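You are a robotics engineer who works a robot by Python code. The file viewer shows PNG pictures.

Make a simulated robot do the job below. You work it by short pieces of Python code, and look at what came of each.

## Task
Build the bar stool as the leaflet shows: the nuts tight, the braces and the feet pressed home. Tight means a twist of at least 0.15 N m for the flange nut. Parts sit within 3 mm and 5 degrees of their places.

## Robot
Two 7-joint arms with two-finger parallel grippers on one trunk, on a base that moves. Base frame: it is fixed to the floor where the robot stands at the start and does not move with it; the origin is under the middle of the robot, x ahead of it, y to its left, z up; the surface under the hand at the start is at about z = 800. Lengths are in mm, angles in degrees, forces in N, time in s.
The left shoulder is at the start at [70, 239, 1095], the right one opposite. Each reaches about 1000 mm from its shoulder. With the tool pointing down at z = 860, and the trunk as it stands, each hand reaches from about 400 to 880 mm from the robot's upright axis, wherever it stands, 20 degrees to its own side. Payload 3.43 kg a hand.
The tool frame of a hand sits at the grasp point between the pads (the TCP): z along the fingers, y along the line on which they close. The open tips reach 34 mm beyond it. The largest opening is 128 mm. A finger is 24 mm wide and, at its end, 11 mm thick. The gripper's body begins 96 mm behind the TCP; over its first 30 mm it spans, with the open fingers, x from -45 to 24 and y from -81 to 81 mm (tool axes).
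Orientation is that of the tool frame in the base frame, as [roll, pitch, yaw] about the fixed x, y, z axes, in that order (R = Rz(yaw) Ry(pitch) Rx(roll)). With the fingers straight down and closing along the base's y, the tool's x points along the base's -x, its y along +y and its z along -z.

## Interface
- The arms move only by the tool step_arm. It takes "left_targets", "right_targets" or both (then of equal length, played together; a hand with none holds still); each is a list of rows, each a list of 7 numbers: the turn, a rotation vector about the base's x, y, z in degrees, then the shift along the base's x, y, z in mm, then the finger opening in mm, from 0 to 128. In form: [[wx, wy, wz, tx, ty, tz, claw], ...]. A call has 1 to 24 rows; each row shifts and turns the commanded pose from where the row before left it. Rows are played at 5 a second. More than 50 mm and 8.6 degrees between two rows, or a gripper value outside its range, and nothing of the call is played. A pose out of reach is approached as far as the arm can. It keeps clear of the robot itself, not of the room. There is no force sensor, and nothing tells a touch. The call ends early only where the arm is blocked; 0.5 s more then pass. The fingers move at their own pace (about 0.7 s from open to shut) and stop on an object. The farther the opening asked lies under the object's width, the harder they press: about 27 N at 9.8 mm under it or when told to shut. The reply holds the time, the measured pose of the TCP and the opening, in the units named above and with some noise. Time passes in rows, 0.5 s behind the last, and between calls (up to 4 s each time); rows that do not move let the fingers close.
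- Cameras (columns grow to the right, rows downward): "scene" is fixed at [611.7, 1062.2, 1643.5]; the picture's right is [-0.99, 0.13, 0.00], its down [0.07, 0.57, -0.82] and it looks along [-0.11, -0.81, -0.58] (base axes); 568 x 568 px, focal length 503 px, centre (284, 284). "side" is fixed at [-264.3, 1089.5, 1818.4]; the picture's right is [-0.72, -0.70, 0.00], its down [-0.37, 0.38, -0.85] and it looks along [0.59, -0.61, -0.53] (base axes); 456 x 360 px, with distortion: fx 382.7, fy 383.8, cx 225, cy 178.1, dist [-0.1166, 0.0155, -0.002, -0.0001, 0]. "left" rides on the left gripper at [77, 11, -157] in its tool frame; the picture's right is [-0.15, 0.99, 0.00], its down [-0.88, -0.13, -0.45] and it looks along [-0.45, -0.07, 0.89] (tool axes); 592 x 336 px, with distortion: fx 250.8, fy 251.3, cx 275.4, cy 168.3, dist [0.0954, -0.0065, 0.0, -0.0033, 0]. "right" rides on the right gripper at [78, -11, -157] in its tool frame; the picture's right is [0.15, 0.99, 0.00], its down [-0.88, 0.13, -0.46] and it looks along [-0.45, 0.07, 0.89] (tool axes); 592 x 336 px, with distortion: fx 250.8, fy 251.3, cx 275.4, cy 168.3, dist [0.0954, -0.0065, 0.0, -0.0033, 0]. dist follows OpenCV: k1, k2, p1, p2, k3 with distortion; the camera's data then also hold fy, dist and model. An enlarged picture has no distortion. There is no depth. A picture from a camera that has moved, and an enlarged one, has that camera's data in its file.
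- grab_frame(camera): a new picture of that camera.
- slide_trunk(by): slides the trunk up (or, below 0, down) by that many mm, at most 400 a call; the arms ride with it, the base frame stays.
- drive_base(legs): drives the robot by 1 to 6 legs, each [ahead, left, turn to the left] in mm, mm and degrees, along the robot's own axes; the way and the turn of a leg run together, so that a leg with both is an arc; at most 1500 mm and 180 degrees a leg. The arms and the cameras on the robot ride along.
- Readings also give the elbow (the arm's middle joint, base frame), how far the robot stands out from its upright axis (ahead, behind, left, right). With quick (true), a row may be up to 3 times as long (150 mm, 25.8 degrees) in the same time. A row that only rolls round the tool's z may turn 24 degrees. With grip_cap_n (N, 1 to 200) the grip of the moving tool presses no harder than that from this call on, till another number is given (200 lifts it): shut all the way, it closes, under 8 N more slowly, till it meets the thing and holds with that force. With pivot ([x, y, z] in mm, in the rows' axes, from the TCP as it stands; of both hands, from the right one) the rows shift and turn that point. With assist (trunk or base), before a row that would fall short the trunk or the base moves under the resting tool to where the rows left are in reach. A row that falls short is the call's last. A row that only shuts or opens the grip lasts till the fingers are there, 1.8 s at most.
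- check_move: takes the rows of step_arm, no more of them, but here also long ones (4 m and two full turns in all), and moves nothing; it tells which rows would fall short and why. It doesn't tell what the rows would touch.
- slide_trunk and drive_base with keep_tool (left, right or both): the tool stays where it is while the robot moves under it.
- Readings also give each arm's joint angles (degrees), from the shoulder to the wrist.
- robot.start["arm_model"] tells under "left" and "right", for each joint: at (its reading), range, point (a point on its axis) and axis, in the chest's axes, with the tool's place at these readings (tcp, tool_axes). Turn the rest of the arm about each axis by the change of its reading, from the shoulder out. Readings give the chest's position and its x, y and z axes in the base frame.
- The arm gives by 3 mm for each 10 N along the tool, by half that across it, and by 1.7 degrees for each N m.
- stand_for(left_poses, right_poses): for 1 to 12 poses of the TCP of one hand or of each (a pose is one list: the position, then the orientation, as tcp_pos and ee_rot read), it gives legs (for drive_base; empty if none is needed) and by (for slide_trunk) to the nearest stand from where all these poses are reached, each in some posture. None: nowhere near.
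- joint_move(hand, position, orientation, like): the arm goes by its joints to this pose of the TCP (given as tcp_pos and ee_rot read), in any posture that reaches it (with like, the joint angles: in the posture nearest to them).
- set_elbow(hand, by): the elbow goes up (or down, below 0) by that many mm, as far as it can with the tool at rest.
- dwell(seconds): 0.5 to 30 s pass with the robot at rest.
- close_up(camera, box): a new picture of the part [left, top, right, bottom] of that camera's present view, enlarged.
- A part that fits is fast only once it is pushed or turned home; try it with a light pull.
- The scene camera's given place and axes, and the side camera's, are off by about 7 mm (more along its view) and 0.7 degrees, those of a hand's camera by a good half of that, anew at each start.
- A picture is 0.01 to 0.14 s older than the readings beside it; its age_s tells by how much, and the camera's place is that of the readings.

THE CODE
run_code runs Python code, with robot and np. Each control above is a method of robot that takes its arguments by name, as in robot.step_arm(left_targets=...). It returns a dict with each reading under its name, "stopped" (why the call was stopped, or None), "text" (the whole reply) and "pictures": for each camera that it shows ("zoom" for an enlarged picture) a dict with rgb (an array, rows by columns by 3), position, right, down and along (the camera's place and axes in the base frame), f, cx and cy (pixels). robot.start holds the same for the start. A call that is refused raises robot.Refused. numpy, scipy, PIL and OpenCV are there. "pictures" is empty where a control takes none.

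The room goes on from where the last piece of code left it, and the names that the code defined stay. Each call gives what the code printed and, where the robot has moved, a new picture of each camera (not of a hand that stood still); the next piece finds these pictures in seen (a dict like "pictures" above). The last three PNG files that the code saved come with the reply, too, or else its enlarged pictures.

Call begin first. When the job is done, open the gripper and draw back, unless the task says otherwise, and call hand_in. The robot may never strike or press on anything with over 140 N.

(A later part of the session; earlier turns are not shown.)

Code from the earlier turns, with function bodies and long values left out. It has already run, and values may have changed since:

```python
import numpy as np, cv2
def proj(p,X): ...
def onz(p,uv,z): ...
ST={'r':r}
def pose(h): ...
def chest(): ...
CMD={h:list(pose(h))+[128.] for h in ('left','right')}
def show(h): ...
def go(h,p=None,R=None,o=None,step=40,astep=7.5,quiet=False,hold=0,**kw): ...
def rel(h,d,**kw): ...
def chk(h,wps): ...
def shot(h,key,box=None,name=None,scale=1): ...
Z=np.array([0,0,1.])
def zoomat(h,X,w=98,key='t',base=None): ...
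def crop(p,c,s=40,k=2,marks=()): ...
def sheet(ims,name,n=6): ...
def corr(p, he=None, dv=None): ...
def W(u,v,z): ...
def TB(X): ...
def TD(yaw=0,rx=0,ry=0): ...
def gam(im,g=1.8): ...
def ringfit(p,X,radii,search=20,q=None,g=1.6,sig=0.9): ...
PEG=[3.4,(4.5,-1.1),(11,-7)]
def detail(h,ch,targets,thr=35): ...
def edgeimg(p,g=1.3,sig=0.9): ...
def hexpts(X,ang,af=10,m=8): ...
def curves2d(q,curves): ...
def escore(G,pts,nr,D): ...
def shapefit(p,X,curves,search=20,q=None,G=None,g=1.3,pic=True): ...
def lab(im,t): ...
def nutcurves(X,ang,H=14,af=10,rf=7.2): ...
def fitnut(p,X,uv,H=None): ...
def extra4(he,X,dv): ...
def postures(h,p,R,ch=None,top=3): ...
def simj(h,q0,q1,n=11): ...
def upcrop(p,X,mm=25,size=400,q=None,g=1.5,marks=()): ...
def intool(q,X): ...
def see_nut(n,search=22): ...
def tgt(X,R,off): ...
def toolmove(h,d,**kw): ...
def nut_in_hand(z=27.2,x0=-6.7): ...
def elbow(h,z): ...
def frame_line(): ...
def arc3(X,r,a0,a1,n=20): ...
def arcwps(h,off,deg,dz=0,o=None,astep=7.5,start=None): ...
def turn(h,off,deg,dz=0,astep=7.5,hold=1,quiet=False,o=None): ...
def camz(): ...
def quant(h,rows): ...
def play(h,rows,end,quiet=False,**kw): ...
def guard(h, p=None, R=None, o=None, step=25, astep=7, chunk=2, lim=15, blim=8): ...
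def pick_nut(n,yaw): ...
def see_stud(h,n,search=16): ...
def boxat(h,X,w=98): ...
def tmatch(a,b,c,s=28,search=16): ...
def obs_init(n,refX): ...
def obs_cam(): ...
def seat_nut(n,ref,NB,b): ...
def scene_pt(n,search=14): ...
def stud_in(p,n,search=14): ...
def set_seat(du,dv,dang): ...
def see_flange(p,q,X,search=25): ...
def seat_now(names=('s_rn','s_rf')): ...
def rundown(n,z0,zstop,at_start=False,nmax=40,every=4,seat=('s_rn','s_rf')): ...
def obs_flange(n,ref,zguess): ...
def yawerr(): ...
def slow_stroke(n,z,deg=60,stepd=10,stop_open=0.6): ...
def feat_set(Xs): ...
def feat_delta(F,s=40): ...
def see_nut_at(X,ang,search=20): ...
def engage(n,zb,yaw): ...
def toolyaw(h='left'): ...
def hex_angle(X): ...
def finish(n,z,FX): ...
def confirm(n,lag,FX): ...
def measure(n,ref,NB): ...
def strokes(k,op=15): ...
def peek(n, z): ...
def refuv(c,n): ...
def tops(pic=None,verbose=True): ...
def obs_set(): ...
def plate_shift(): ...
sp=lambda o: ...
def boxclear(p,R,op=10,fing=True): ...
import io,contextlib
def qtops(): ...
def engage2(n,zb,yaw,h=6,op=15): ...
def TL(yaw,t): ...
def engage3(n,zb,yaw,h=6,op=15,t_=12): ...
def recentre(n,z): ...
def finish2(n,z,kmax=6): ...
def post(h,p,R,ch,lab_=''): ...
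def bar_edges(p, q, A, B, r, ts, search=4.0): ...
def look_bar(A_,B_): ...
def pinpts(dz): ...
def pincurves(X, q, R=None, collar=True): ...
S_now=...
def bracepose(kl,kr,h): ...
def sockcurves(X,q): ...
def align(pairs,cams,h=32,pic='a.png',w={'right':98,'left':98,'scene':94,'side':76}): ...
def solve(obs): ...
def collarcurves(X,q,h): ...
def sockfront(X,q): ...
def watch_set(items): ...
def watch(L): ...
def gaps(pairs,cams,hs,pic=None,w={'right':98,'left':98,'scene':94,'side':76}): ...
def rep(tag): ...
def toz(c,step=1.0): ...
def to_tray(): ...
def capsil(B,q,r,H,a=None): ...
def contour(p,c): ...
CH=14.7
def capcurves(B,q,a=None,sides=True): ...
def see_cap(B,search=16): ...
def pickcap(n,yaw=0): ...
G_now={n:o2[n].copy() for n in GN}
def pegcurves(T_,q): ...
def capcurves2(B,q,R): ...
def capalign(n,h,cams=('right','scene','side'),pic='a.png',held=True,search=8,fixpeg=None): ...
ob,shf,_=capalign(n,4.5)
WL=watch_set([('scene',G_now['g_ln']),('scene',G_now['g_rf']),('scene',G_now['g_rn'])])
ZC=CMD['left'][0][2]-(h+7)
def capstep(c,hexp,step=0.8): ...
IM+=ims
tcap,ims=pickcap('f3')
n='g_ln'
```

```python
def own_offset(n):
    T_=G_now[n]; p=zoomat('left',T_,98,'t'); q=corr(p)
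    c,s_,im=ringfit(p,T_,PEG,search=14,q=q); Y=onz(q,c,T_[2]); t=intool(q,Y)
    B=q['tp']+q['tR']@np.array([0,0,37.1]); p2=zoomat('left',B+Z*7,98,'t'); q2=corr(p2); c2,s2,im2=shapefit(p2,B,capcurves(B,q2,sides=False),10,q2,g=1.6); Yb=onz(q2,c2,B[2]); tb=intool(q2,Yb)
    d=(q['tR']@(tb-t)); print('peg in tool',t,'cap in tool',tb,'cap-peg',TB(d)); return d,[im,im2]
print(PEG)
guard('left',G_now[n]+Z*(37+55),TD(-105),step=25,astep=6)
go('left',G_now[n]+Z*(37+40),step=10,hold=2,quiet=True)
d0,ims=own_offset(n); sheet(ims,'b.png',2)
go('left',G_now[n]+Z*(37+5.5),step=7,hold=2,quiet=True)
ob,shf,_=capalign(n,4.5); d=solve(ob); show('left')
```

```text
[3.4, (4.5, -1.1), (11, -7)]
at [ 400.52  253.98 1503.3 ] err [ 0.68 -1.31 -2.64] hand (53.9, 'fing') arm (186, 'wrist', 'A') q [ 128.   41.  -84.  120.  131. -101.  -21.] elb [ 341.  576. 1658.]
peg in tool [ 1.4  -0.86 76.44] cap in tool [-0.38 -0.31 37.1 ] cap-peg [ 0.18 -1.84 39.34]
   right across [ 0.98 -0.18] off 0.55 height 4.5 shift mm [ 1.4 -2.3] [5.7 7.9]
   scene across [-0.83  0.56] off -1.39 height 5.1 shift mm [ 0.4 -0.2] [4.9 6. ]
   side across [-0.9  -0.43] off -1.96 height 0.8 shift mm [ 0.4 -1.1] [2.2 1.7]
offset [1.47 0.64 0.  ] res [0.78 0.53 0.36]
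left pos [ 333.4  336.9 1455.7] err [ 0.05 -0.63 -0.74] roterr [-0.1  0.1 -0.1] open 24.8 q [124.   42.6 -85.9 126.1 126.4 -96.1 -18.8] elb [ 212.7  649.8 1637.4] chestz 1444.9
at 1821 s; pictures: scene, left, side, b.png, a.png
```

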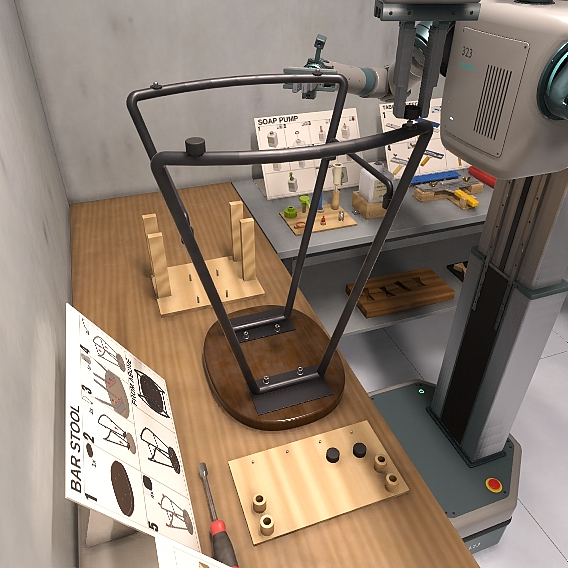

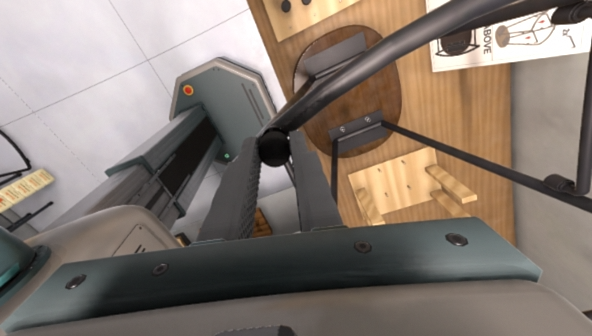

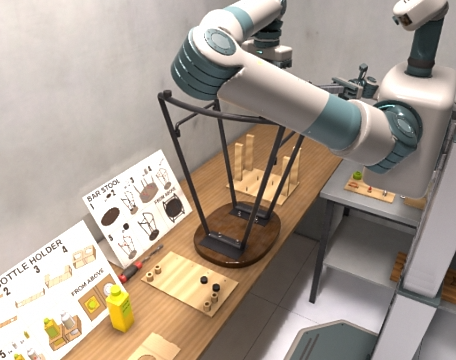

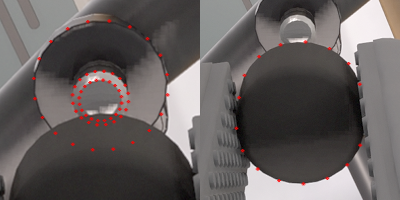

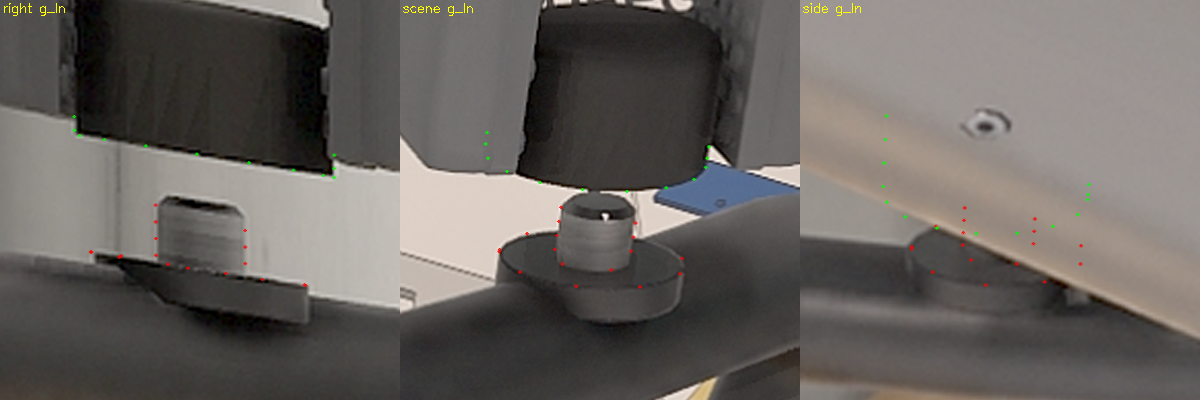

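```python
CC=('right','scene')
def capstep(c,hexp,step=0.8):
    rel('left',Z*(ZC+c-CMD['left'][0][2]),step=step,hold=2,quiet=True)
    with contextlib.redirect_stdout(io.StringIO()): ob,_,ims=capalign(n,hexp-7,cams=CC,fixpeg=shf,pic=None); d=solve(ob)
    wv=watch(WL); g=np.array([o[3]+7 for o in ob]); print('cmd',c,'gap',np.round(g,1),'off',TB(d)[:2],'tcp',round(pose('left')[0][2]-ZC,1),'stool',wv); return g,wv,ims
def centrecap(h):
    global shf
    for k in range(4):
        ob,shf,ims=capalign(n,h,cams=CC,pic=None); d=solve(ob); h=np.mean([o[3] for o in ob])
        if np.linalg.norm(d)<0.5: break
        dz=min(0.7,max(0,h-2)); rel('left',-d*0.75-Z*dz,step=1.5,hold=2,quiet=True); h-=dz
    return d,h,ims
WL=watch_set([('scene',G_now['g_lf']+Z*4),('scene',G_now['g_rf'])])
rel('left',W(-0.15,1.9,-1),step=1.2,hold=2,quiet=True)
d,h,IM=centrecap(3.8); assert np.linalg.norm(d)<0.8
ZC=CMD['left'][0][2]-(h+7)
for c in (6,4,2):
    g,wv,ims=capstep(c,c+0.3)
    if g.min()>c+1.8 or np.abs(wv).max()>0.6: raise RuntimeError('stuck')
IM+=ims
sheet([cv2.resize(i,(300,300)) for i in IM],'a.png',4)
```

```text
right across [ 0.98 -0.18] off 0.25 height 3.8 shift mm [ 1.1 -2.4] [5.7 7.8]
   scene across [-0.83  0.56] off -0.18 height 3.7 shift mm [ 0.4 -0.2] [4.9 5. ]
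offset [0.26 0.06 0.  ] res [0. 0.]
cmd 6 gap [6.5 6.1] off [0.08 0.43] tcp 4.3 stool [-0. -0. -0. -0.]
cmd 4 gap [4.8 4.6] off [-0.25  0.32] tcp 3.3 stool [ 0. -0. -0. -0.]
cmd 2 gap [2.7 2.2] off [0.33 0.42] tcp 1.5 stool [ 0.01  0.01 -0.   -0.  ]
at 1826 s; pictures: scene, left, side, a.png
```

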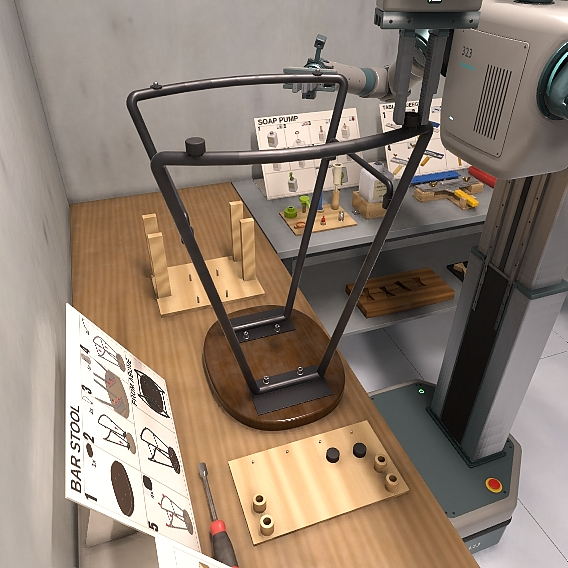

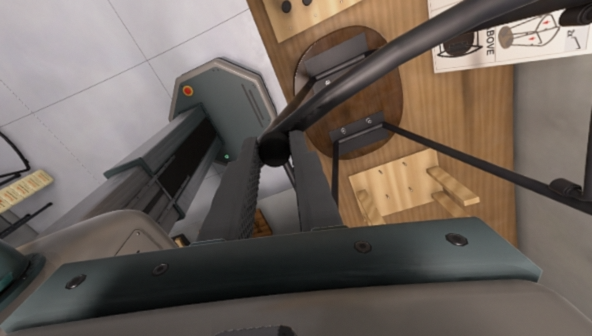

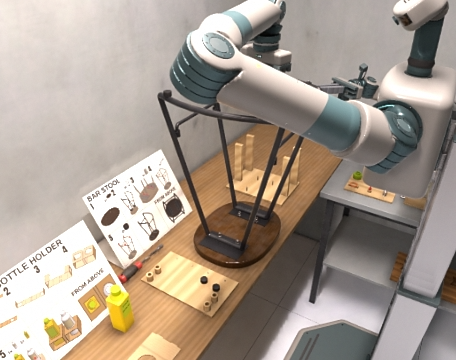

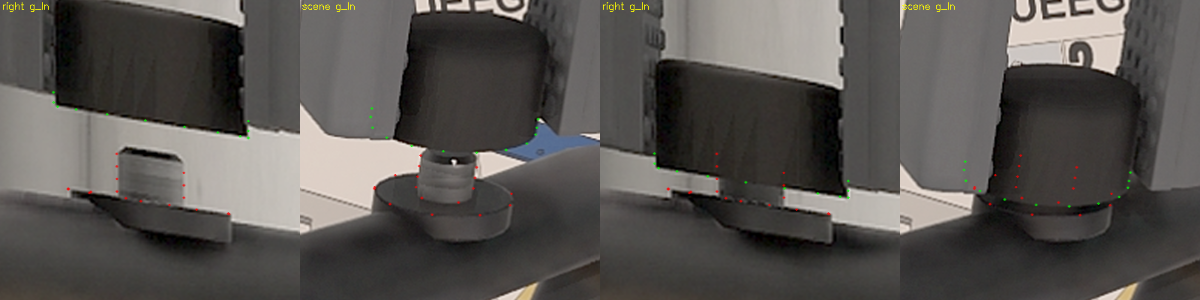

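```python
def presscap(c0):
    IM=[]
    for c in (0,-3,-5.5,-8):
        g,wv,ims=capstep(round(c0+c,1),0.3)
        if np.abs(wv).max()>0.7: print('stool moves'); break
    IM+=ims
    for c in (-0.5,1.2,2.3):
        g,wv,ims=capstep(round(c0+c,1),0.6,1.0)
    IM+=ims
    g,wv,ims=capstep(round(c0-8,1),0.3,1.2); g,wv,ims=capstep(round(c0-0.4,1),0.3,1.2)
    go('left',o=40,hold=2,quiet=True); rel('left',Z*30,step=10,hold=1,quiet=True)
    ob,_,ims=capalign(n,-7,cams=CC,fixpeg=shf,pic=None,held=False); IM+=ims; print(watch(WL))
    sheet([cv2.resize(i,(330,330)) for i in IM],'a.png',len(CC))
presscap(-0.4)
```

```text
cmd -0.4 gap [0.7 0.2] off [0.29 0.91] tcp -1.3 stool [-0.  0.  0. -0.]
cmd -3.4 gap [-2.4  0. ] off [0.02 0.19] tcp -1.5 stool [ 0.02  0.    0.01 -0.01]
cmd -5.9 gap [-2.4  0.1] off [0.19 0.43] tcp -1.6 stool [ 0.03  0.    0.02 -0.01]
cmd -8.4 gap [-2.4  0.1] off [0.1 0.3] tcp -1.6 stool [ 0.05  0.    0.02 -0.01]
cmd -0.9 gap [-2.3  0.1] off [0.18 0.41] tcp -1.6 stool [ 0.  0.  0. -0.]
cmd 0.8 gap [-2.3  0.1] off [0.09 0.28] tcp -1.6 stool [-0.01  0.    0.   -0.  ]
cmd 1.9 gap [0.1 0.6] off [-0.94 -3.41] tcp 1.9 stool [-0.02  0.    0.01 -0.01]
cmd -8.4 gap [-2.6 -0.3] off [0.19 0.78] tcp -0.6 stool [ 0.04 -0.    0.03 -0.01]
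cmd -0.8 gap [-2.5 -0.1] off [0.17 0.72] tcp -0.5 stool [ 0.    0.    0.01 -0.01]
   right across [ 0.98 -0.18] off 0.11 height -9.4 shift mm [ 1.1 -2.4] [0.  6.6]
   scene across [-0.83  0.56] off 0.16 height -7.1 shift mm [ 0.4 -0.2] [0.  5.3]
[-0.01 -0.01  0.01 -0.01]
at 1841 s; pictures: scene, left, side, a.png
```

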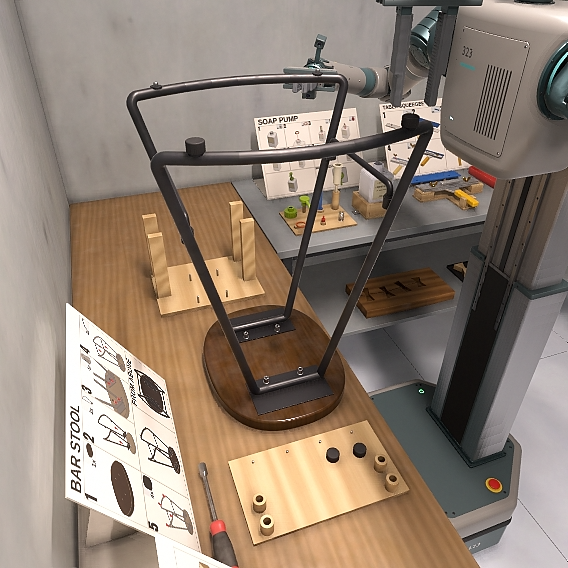

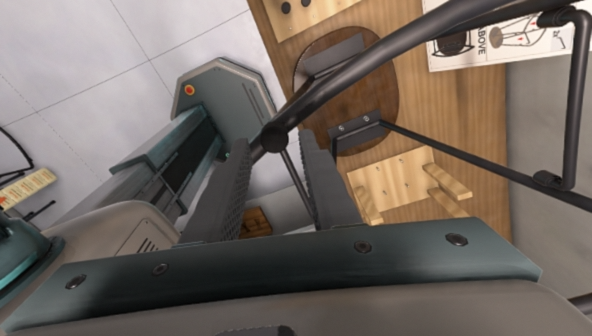

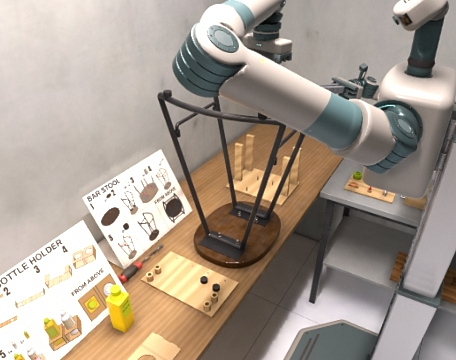

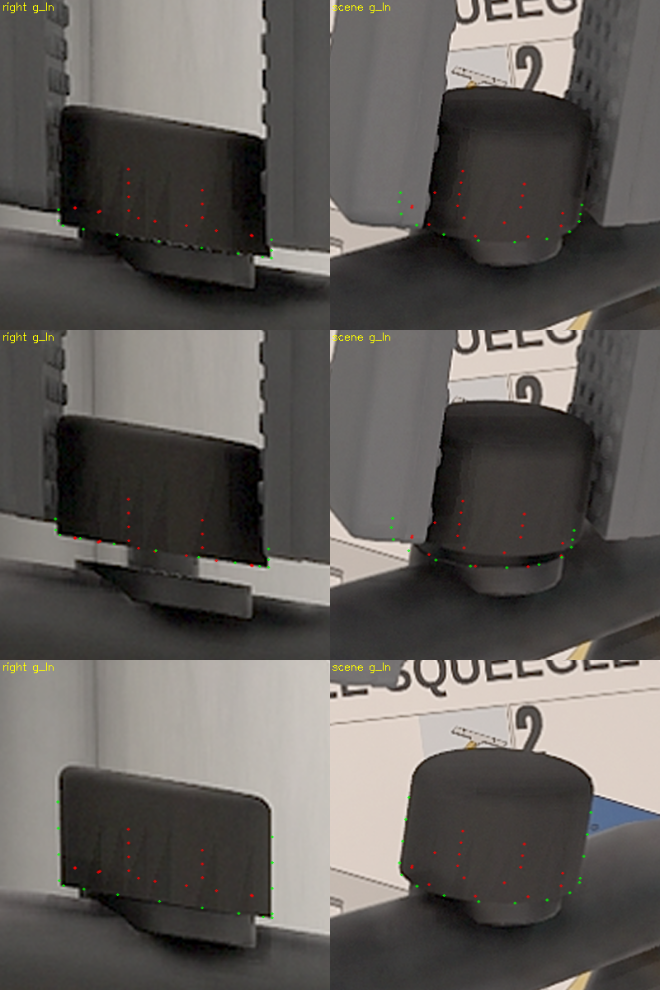

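```python
X=CMD['left'][0]+CMD['left'][1]@np.array([0,24,32.])
rel('left',-Z*4,step=0.8,hold=2,quiet=True); X=X-Z*4
L=watch_set([('scene',X)])
for k in range(6):
    rel('left',Z*0.5,step=0.5,hold=2,quiet=True); print(0.5*(k+1),watch(L))
```

```text
0.5 [-0.01  0.  ]
1.0 [ 0.1  -0.09]
1.5 [ 0.12 -0.14]
2.0 [ 0.   -0.12]
2.5 [ 0.09 -0.11]
3.0 [ 0.06 -0.1 ]
at 1847 s; pictures: scene, side, 3824_zoom.png, 3826_zoom.png, 3828_zoom.png
```

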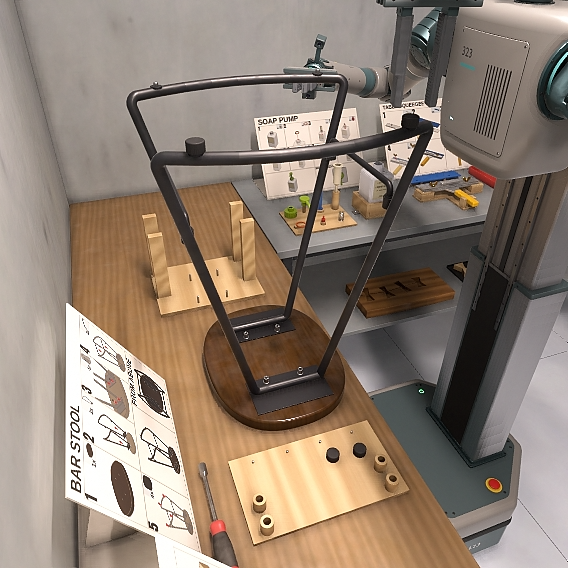

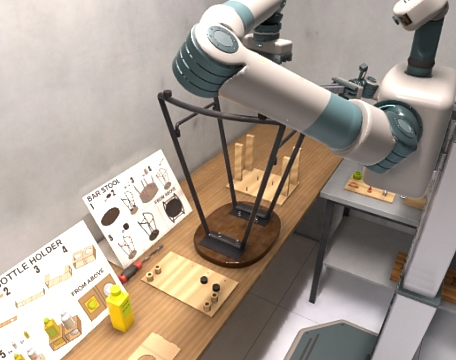

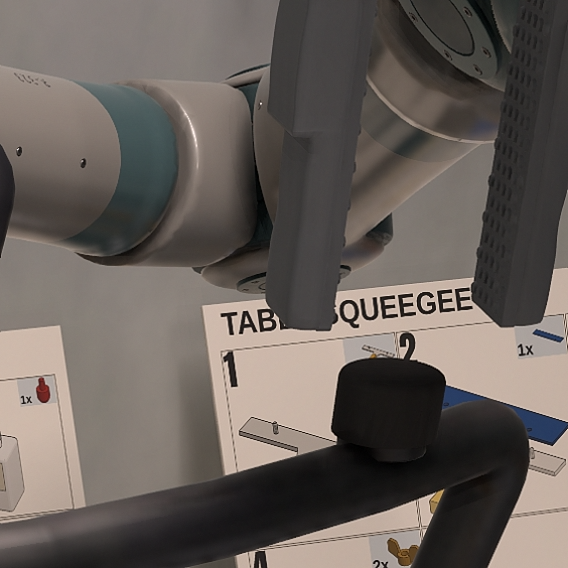

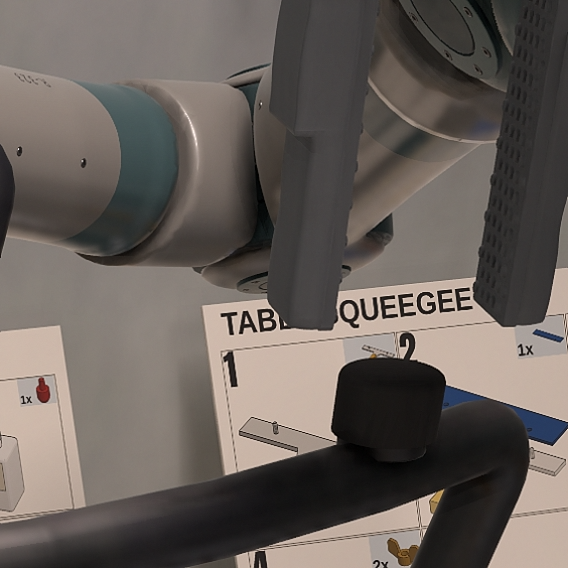

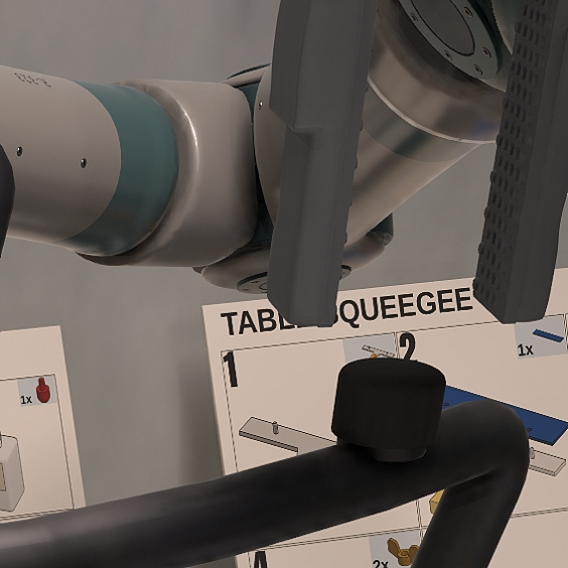

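```python
b=L[0][2]
for rep_ in range(2):
    rel('left',-Z*3,step=0.8,hold=2,quiet=True)
    p0=shot('scene','t',b); out=[]
    for k in range(6):
        rel('left',Z*0.5,step=0.5,hold=2,quiet=True); p1=shot('scene','t',b)
        sh,sc_=tmatch(gam(p0['rgb'],1.8),gam(p1['rgb'],1.8),np.array([505,262.]),20,20); out.append((0.5*(k+1),round(float(-sh[1]*L[0][3]['f']**-1*np.linalg.norm(X-p0['position'])/0.97),2),round(float(sc_),2)))
    print(out)
sheet([p1['rgb'][200:340,440:568]],'a.png',1)
```

```text
[(0.5, 0.2, 0.94), (1.0, 1.34, 0.96), (1.5, 1.36, 0.96), (2.0, 1.44, 0.94), (2.5, 3.04, 0.97), (3.0, 3.05, 0.94)]
[(0.5, -0.08, 0.94), (1.0, 0.16, 0.97), (1.5, 1.37, 0.96), (2.0, 1.53, 0.96), (2.5, 2.17, 0.98), (3.0, 2.65, 0.95)]
at 1859 s; pictures: scene, side, a.png
```

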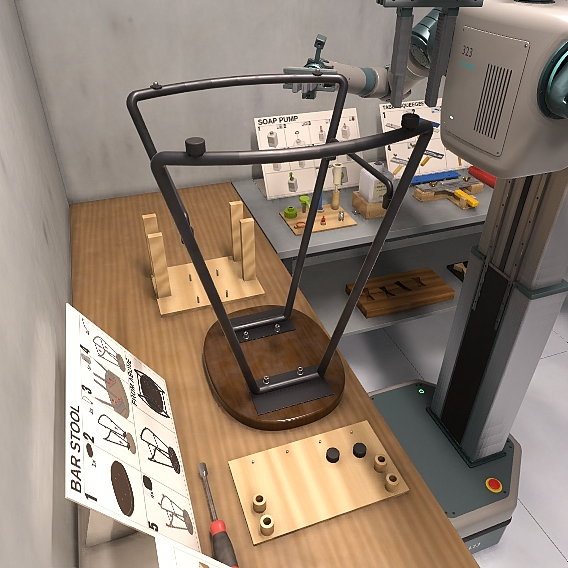

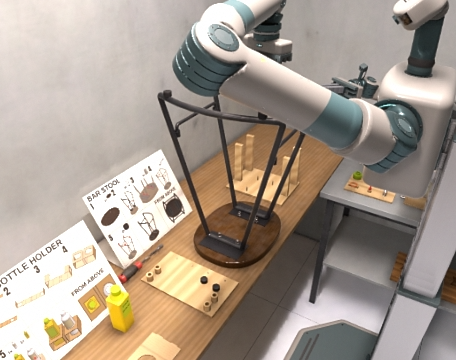

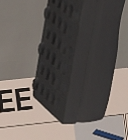

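```python
def softpull(zgrip,capn=2):
    rel('left',Z*(zgrip-CMD['left'][0][2]),step=7,hold=2,quiet=True)
    go('left',o=0,hold=8,quiet=True,grip_cap_n=capn); o_=ST['r']['left_opening']
    with contextlib.redirect_stdout(io.StringIO()): ob,_,ims=capalign(n,-7,cams=CC,fixpeg=shf,pic=None)
    log=[o_]
    for k in range(3): rel('left',Z*2.5,step=0.8,hold=0,quiet=True); log.append(ST['r']['left_opening'])
    with contextlib.redirect_stdout(io.StringIO()): ob,_,ims2=capalign(n,-6,cams=CC,fixpeg=shf,pic=None)
    print('opening',log,'gap',np.round([o[3]+7 for o in ob],1),watch(WL))
    return ims+ims2
IM=softpull(ZC-0.7); sheet([cv2.resize(i,(330,330)) for i in IM],'a.png',4)
```

```text
opening [25.9, 25.9, 25.9, 25.9] gap [ 3.3 -1.9] [-0.01 -0.    0.01 -0.  ]
at 1866 s; pictures: scene, left, side, a.png
```

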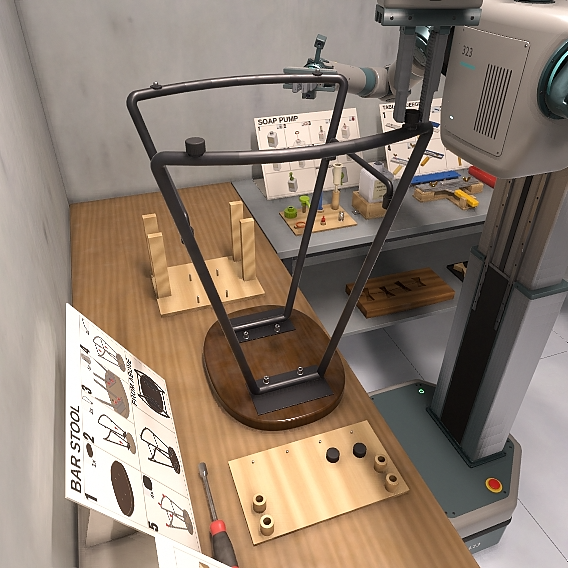

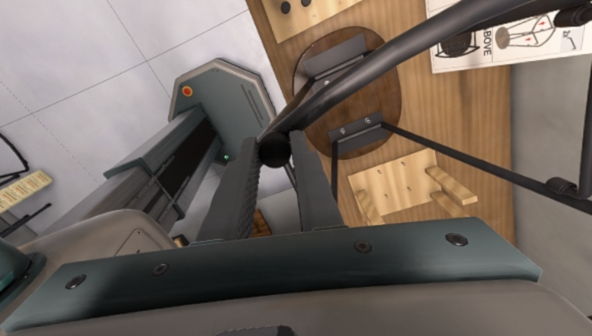

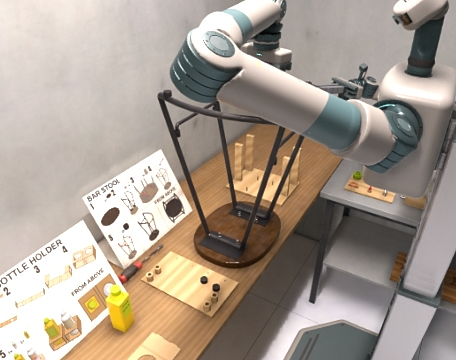

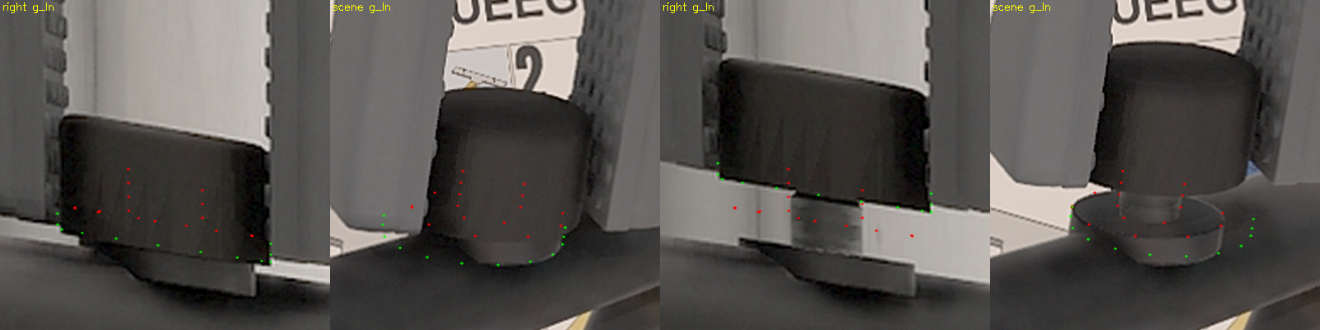

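```python
go('left',o=0,hold=4,quiet=True,grip_cap_n=200); print(ST['r']['left_opening'])
TX=G_now[n]+Z*5.5
bx=boxat('scene',G_now[n],94)
def capz():
    # height of the cap's underside over the collar, from the scene camera (wide search)
    p=shot('scene','t',bx); q=corr(p); q['cx']+=shf['scene'][0]; q['cy']+=shf['scene'][1]; G=edgeimg(p,1.7); best_=[]
    for h in np.arange(-0.6,9,0.1):
        B=G_now[n]+Z*(h-7); d=B-q['position']; nn=np.cross(Z,d); nn/=np.linalg.norm(nn); f=np.cross(nn,Z); f*=-np.sign(f@d); th=np.radians(np.linspace(-40,40,16))[:,None]
        pts,nr=curves2d(q,[B+Z*(CH-0.7)+12.7*(-np.cos(th)*f+np.sin(th)*nn),B+13*(np.cos(th)*f+np.sin(th)*nn)]); best_.append((escore(G,pts,nr,np.array([[0,0.],[1,0],[-1,0]])).max(),h))
    return round(max(best_)[1],1)
def tz(c,step=0.8): rel('left',Z*(ZC+c-CMD['left'][0][2]),step=step,hold=2,quiet=True)
print(round(CMD['left'][0][2]-ZC,1),capz())
ob,_,ims=capalign(n,0,cams=CC,pic='a.png'); d=solve(ob)
for c in (5,3,1.5): tz(c); print(c,capz(),watch(WL))
```

```text
25.0
6.8 7.9
   right across [ 0.98 -0.18] off -0.06 height 0.7 shift mm [1.4 2.2] [5.8 7.6]
   scene across [-0.83  0.56] off -0.02 height 0.8 shift mm [ 0.4 -0.1] [3.8 4.7]
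offset [-0.09 -0.17  0.  ] res [ 0. -0.]
5 5.7 [-0.01 -0.    0.01 -0.01]
3 3.7 [-0.01 -0.    0.01 -0.01]
1.5 2.5 [-0.02 -0.    0.01 -0.  ]
at 1870 s; pictures: scene, left, side, a.png
```

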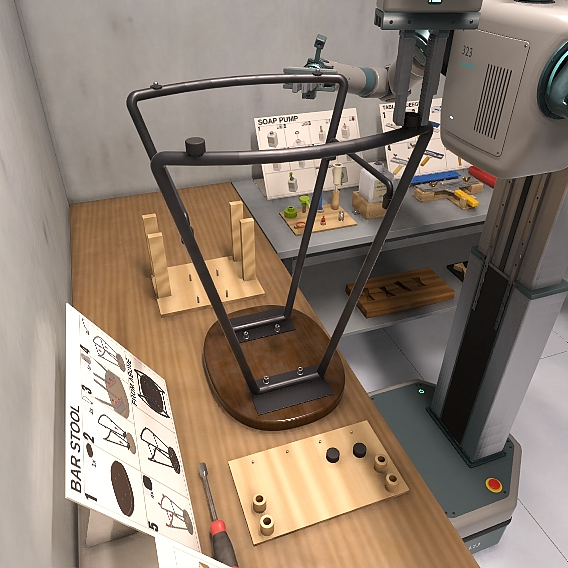

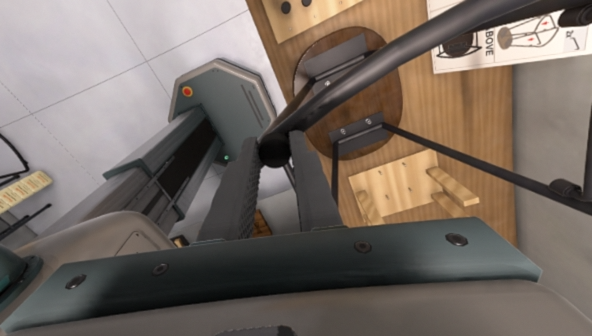

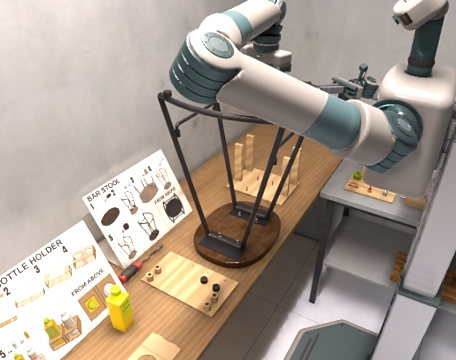

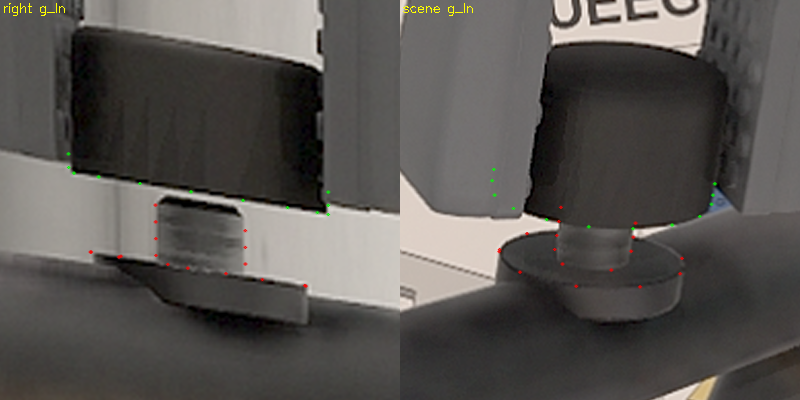

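```python
C0=-0.8
def trial(over):
    tz(C0+1.5,1.0); tz(C0-over,0.8); g0=capz(); tz(C0,1.0); log=[]
    for k in range(1,12):
        tz(C0+0.4*k); g=capz(); log.append(g)
        if g>g0+0.5: break
    print('press',over,'seated',g0,'let go at',round(0.4*k,1),'gap then',g,log,watch(WL))
for over in (0.7,0.7,3,3,8,8): trial(over)
```

```text
press 0.7 seated 0.6 let go at 2.4 gap then 2.5 [np.float64(0.6), np.float64(0.6), np.float64(0.6), np.float64(0.6), np.float64(0.6), np.float64(2.5)] [-0.03 -0.    0.02 -0.01]
press 0.7 seated 0.4 let go at 0.8 gap then 1.0 [np.float64(0.4), np.float64(1.0)] [-0.03 -0.01  0.01 -0.01]
press 3 seated 0.3 let go at 0.8 gap then 1.1 [np.float64(0.8), np.float64(1.1)] [-0.03 -0.01  0.01 -0.01]
press 3 seated 0.4 let go at 1.2 gap then 1.3 [np.float64(0.6), np.float64(0.7), np.float64(1.3)] [-0.03 -0.01  0.01 -0.01]
press 8 seated 0.3 let go at 0.8 gap then 0.9 [np.float64(0.8), np.float64(0.9)] [ 0.02 -0.    0.01 -0.  ]
press 8 seated 0.4 let go at 0.8 gap then 1.4 [np.float64(0.9), np.float64(1.4)] [ 0.02 -0.01  0.   -0.  ]
at 1906 s; pictures: scene, side, 3962_zoom.png, 3963_zoom.png, 3964_zoom.png
```

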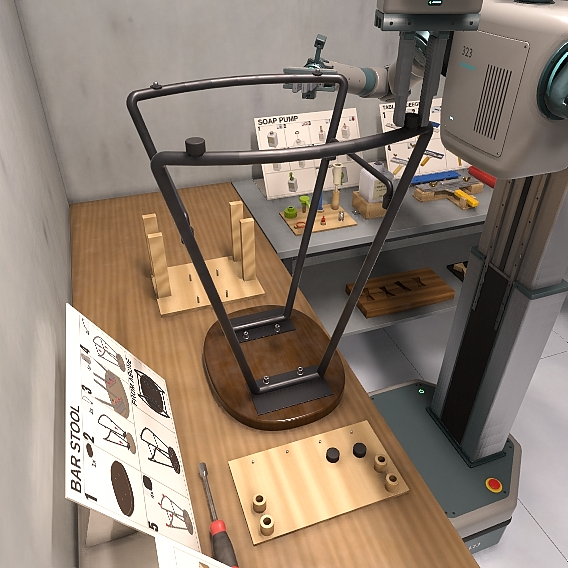

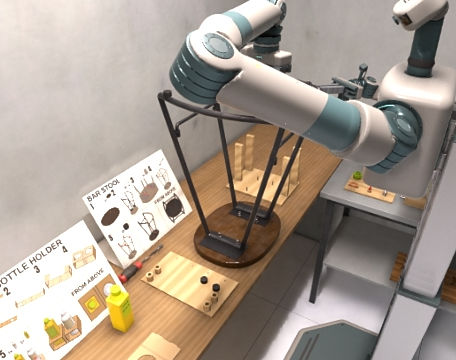

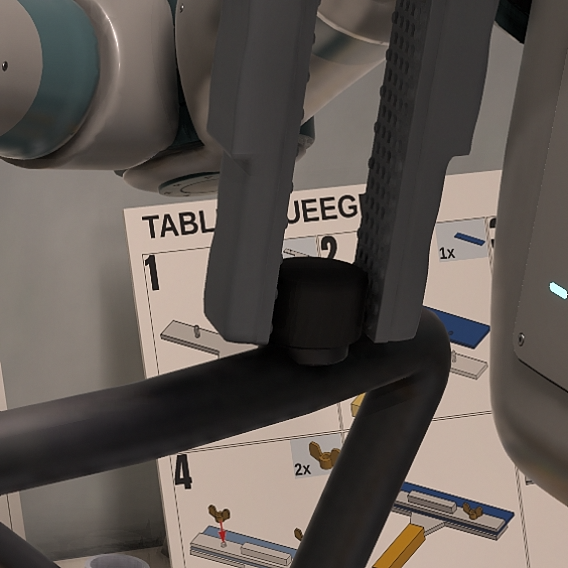

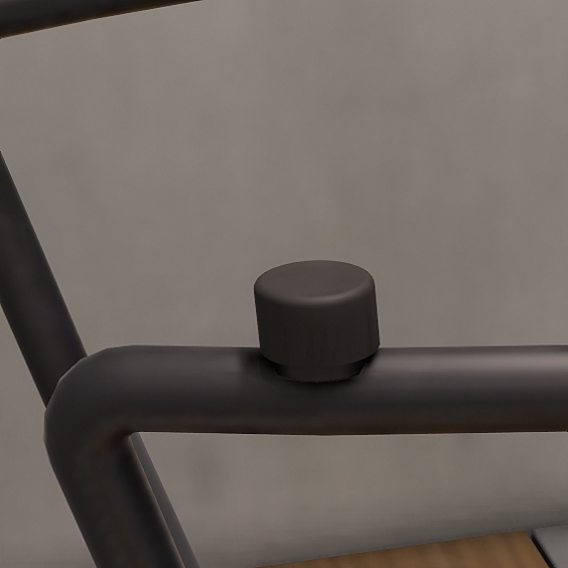

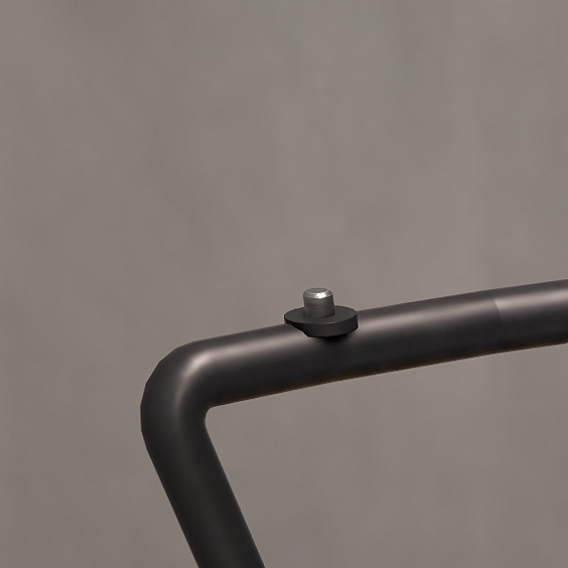

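```python
def level(name=None):
    p=zoomat('right',G_now[n],98,'t'); q=corr(p); sc=p['f']/np.linalg.norm(G_now[n]-q['position'])
    return cv2.resize(crop(dict(rgb=gam(p['rgb'],1.9)),proj(q,G_now[n]-Z*3)[0],sc*20,200/(sc*20)),(400,400))
IM=[]
tz(C0-3); print('loose, pressed',capz()); IM.append(lab(level(),'loose pressed'))
tz(C0+10,1.2); print('off',capz())
ob,_,ims=capalign(n,3,cams=CC,pic=None); d=solve(ob)
assert np.linalg.norm(d)<0.9
for c in (6,3,1.5,0.8,0,-1,-3,-6,-8,-0.5):
    tz(C0+c); print(c,capz(),round(pose('left')[0][2]-ZC-C0,1))
    if c in(0,-8,-0.5): IM.append(lab(level(),'fresh %.1f'%c))
sheet(IM,'a.png',4)
```

```text
loose, pressed 0.4
off 6.7
   right across [ 0.98 -0.18] off 0.31 height 2.7 shift mm [1.3 2.2] [5.8 7.5]
   scene across [-0.83  0.56] off -0.44 height 2.7 shift mm [ 0.5 -0.2] [4.8 4.6]
offset [ 0.23 -0.45  0.  ] res [-0.  0.]
6 6.7 5.5
3 4.1 3.8
1.5 1.7 0.3
0.8 1.2 -0.8
0 0.6 -2.8
-1 0.6 -2.8
-3 0.6 -2.8
-6 0.5 -2.9
-8 0.5 -2.9
-0.5 0.6 -2.9
at 1922 s; pictures: scene, side, a.png
```

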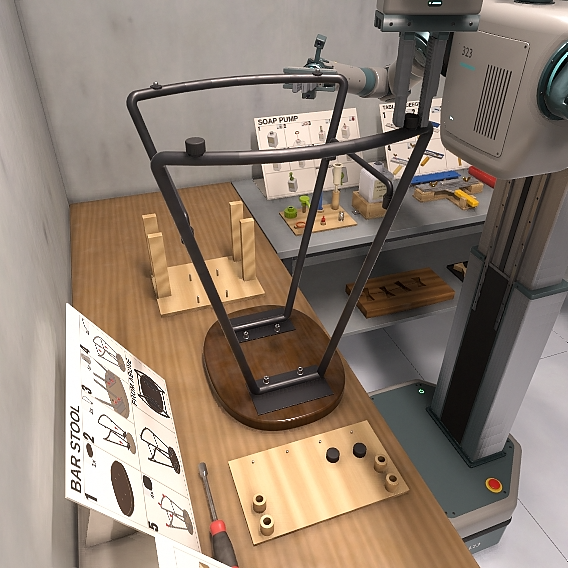

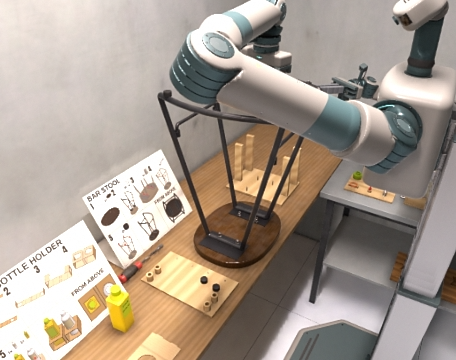

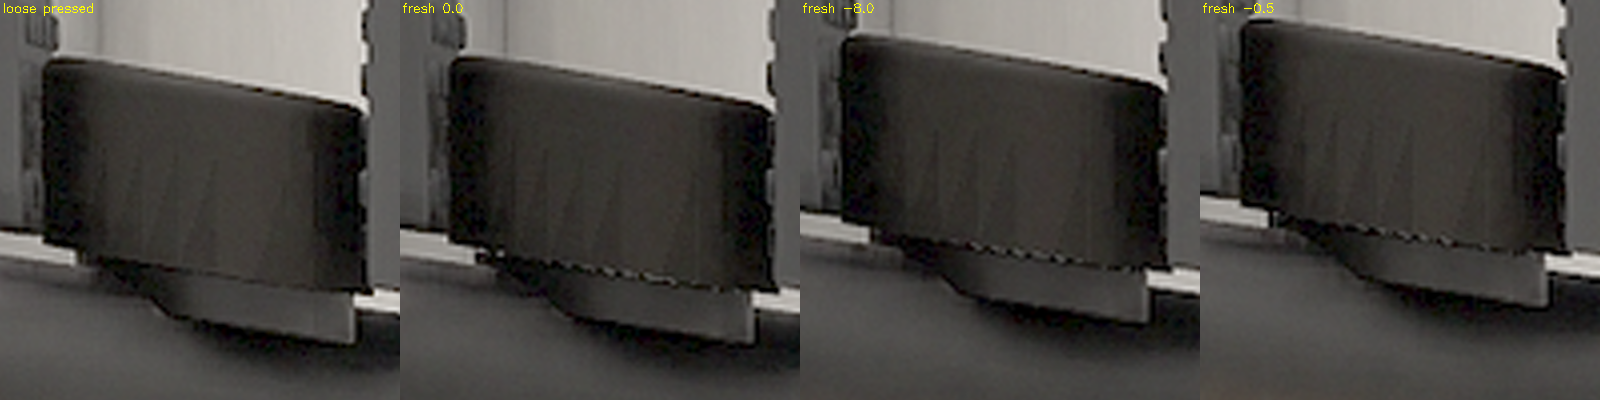

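```python
go('left',o=40,hold=2,quiet=True); print(capz())
IM=softpull(ZC-0.7,1.5); print(capz()); im1=level()
go('left',o=40,hold=3,quiet=True,grip_cap_n=200); print(capz())
sheet([cv2.resize(i,(330,330)) for i in IM+[im1,level()]],'a.png',6)
```

```text
0.6
opening [25.7, 25.7, 25.7, 25.7] gap [-0.4  0.2] [ 0.04 -0.    0.    0.  ]
0.6
0.6
at 1933 s; pictures: scene, left, side, a.png
```

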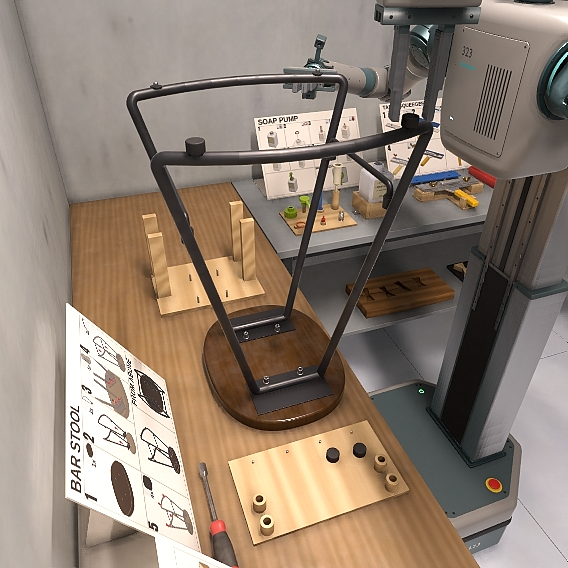

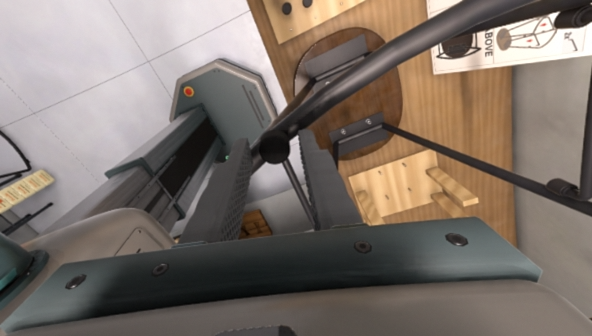

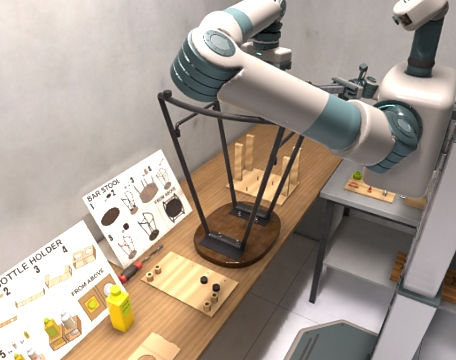

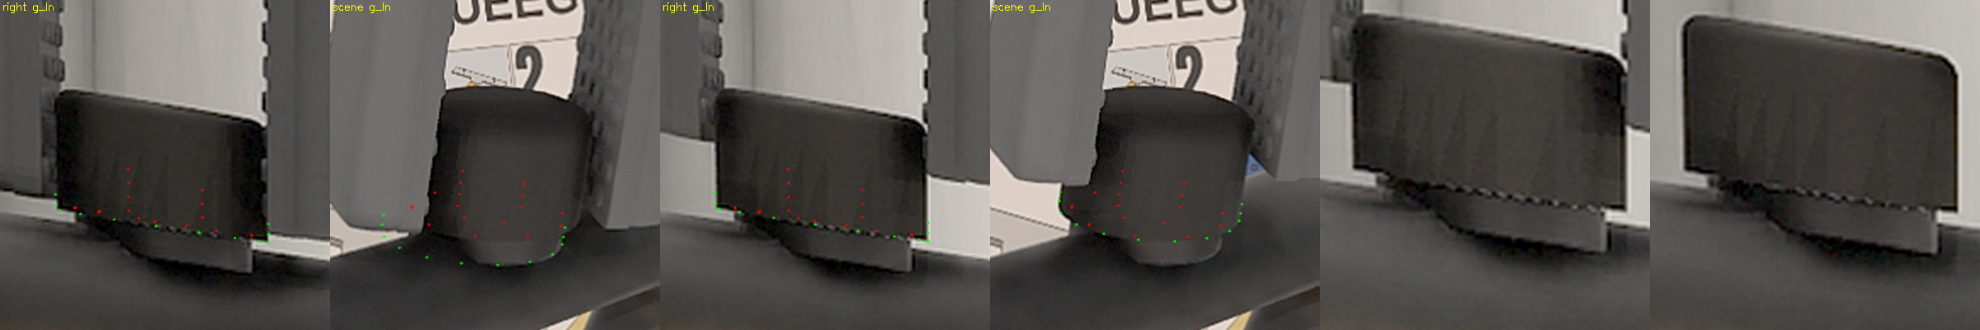

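```python
rel('left',Z*45,step=15,quiet=True)
guard('left',W(430,120,1500),TD(-90),o=30,step=25)
guard('left',W(384,81.5,1420),TD(-90),step=25)
pN=bracepose('k_ln','k_rn',0.3); RN=pN[1]; pN=pN[0]; print(TB(pN))
guard('left',pN+Z*30,RN,step=20,lim=30); go('left',hold=1,quiet=True)
A_=S_now['k_ln']+Z*22.7; B_=S_now['k_rn']+Z*22.7
r=look_bar(A_,B_); dy=np.polyval(np.polyfit(r[:,0],r[:,1],1),0); print(dy)
toolmove('left',np.array([0,dy*0.8,0]),quiet=True); rel('left',-Z*(r[:,2].mean()-12),step=8,hold=2,quiet=True)
r=look_bar(A_,B_)
```

```text
at [ 430.39  120.95 1499.4 ] err [ 0.39  0.95 -0.6 ] hand (46.8, 'fing') arm (177, 'upper', 'A') q [129.  23. -90. 110. 129. -92.  -2.] elb [ 389.  453. 1705.]
at [ 383.31   81.61 1419.8 ] err [-0.69  0.11 -0.2 ] hand (121.6, 'fing') arm (162, 'upper', 'A') q [126.  18. -92. 121. 124. -81.  10.] elb [ 413.  415. 1693.]
[ 383.9    81.33 1299.9 ]
at [ 383.33   81.7  1327.1 ] err [-0.57  0.37 -2.8 ] hand (86.2, 'cam') arm (118, 'wrist', 'B') q [119.  16. -99. 128. 112. -73.  16.] elb [ 442.  399. 1651.]
[[67.51 -0.79 43.46  5.78]
 [60.29 -0.77 43.44  5.73]
 [53.08 -0.68 43.43  5.75]
 [41.05 -0.77 43.38  5.9 ]
 [33.84 -0.75 43.36  5.85]
 [26.62 -0.66 43.35  5.88]]
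-0.6522977284025505
[[67.55 -1.29 13.26  5.95]
 [60.34 -1.21 13.24  5.98]
 [53.12 -1.17 13.21  5.98]
 [41.1  -1.09 13.16  5.93]
 [33.88 -1.07 13.13  5.9 ]
 [26.67 -0.94 13.11  5.88]]
at 1946 s; pictures: scene, left, side, 4041_zoom.png, 4045_zoom.png, 4047_zoom.png
```

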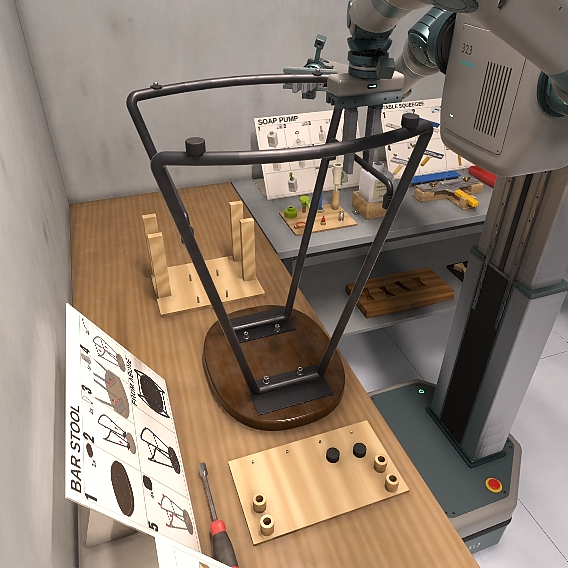

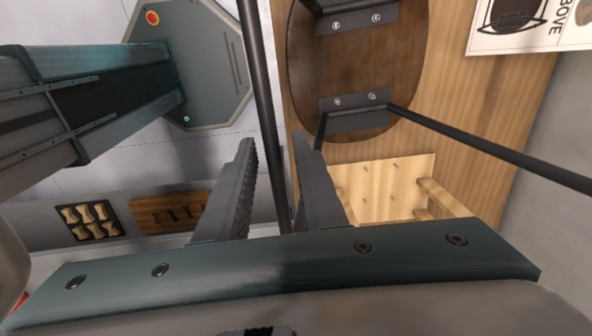

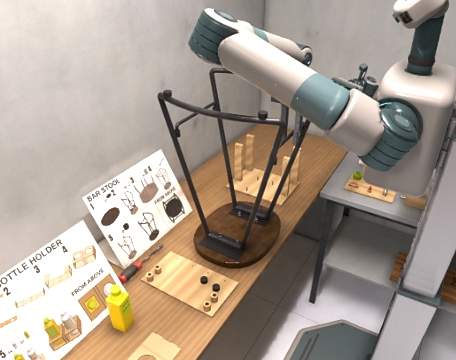

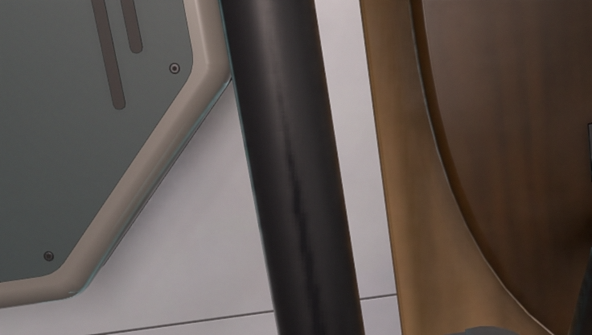

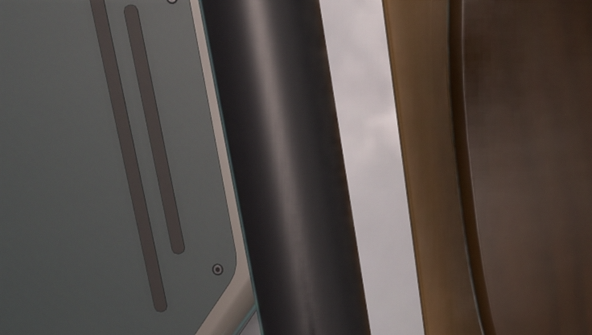

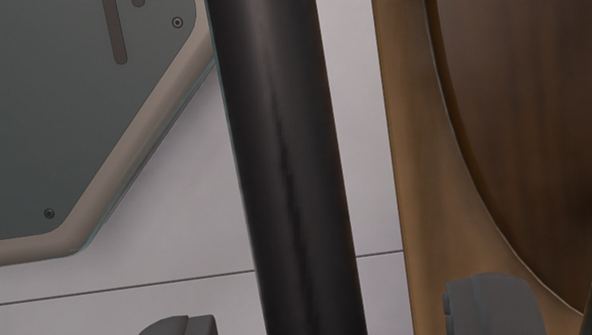

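```python
toolmove('left',np.array([0,-0.8,0]),hold=2,quiet=True)
r=look_bar(A_,B_); print(np.polyval(np.polyfit(r[:,0],r[:,1],1),0))
WL=watch_set([('scene',G_now['g_lf']+Z*4),('scene',G_now['g_rf'])])
CAMS=[('scene',0),('side',1)]
go('left',o=0,hold=8,quiet=True,grip_cap_n=4); print(ST['r']['left_opening'])
IM=[]; z0=pose('left')[0][2]
for k in range(4):
    g,ims=gaps(('k_ln','k_rn'),CAMS,1.0); print(k,g,ST['r']['left_opening'],round(pose('left')[0][2]-z0,1),watch(WL))
    if k in(0,3): IM+=ims
    if k<3: rel('left',Z*3,step=0.8,hold=1,quiet=True)
sheet(IM,'a.png',4)
```

```text
[[67.94 -0.54 12.91  5.95]
 [60.72 -0.49 12.9   5.95]
 [53.51 -0.47 12.89  5.98]
 [41.48 -0.4  12.88  5.93]
 [34.27 -0.28 12.88  5.85]
 [27.05 -0.23 12.87  5.9 ]]
-0.04463443763728687
11.7
0 [ 0.2 -1.5] 11.7 0.0 [ 0. -0.  0. -0.]
1 [ 0.2 -1.5] 11.7 0.0 [ 0.01  0.    0.01 -0.01]
2 [0.5 0. ] 11.9 6.9 [ 0.02 -0.01  0.05 -0.02]
3 [ 0.2 -0.1] 11.9 7.8 [ 0.02 -0.01  0.05 -0.01]
at 1954 s; pictures: scene, left, side, a.png
```

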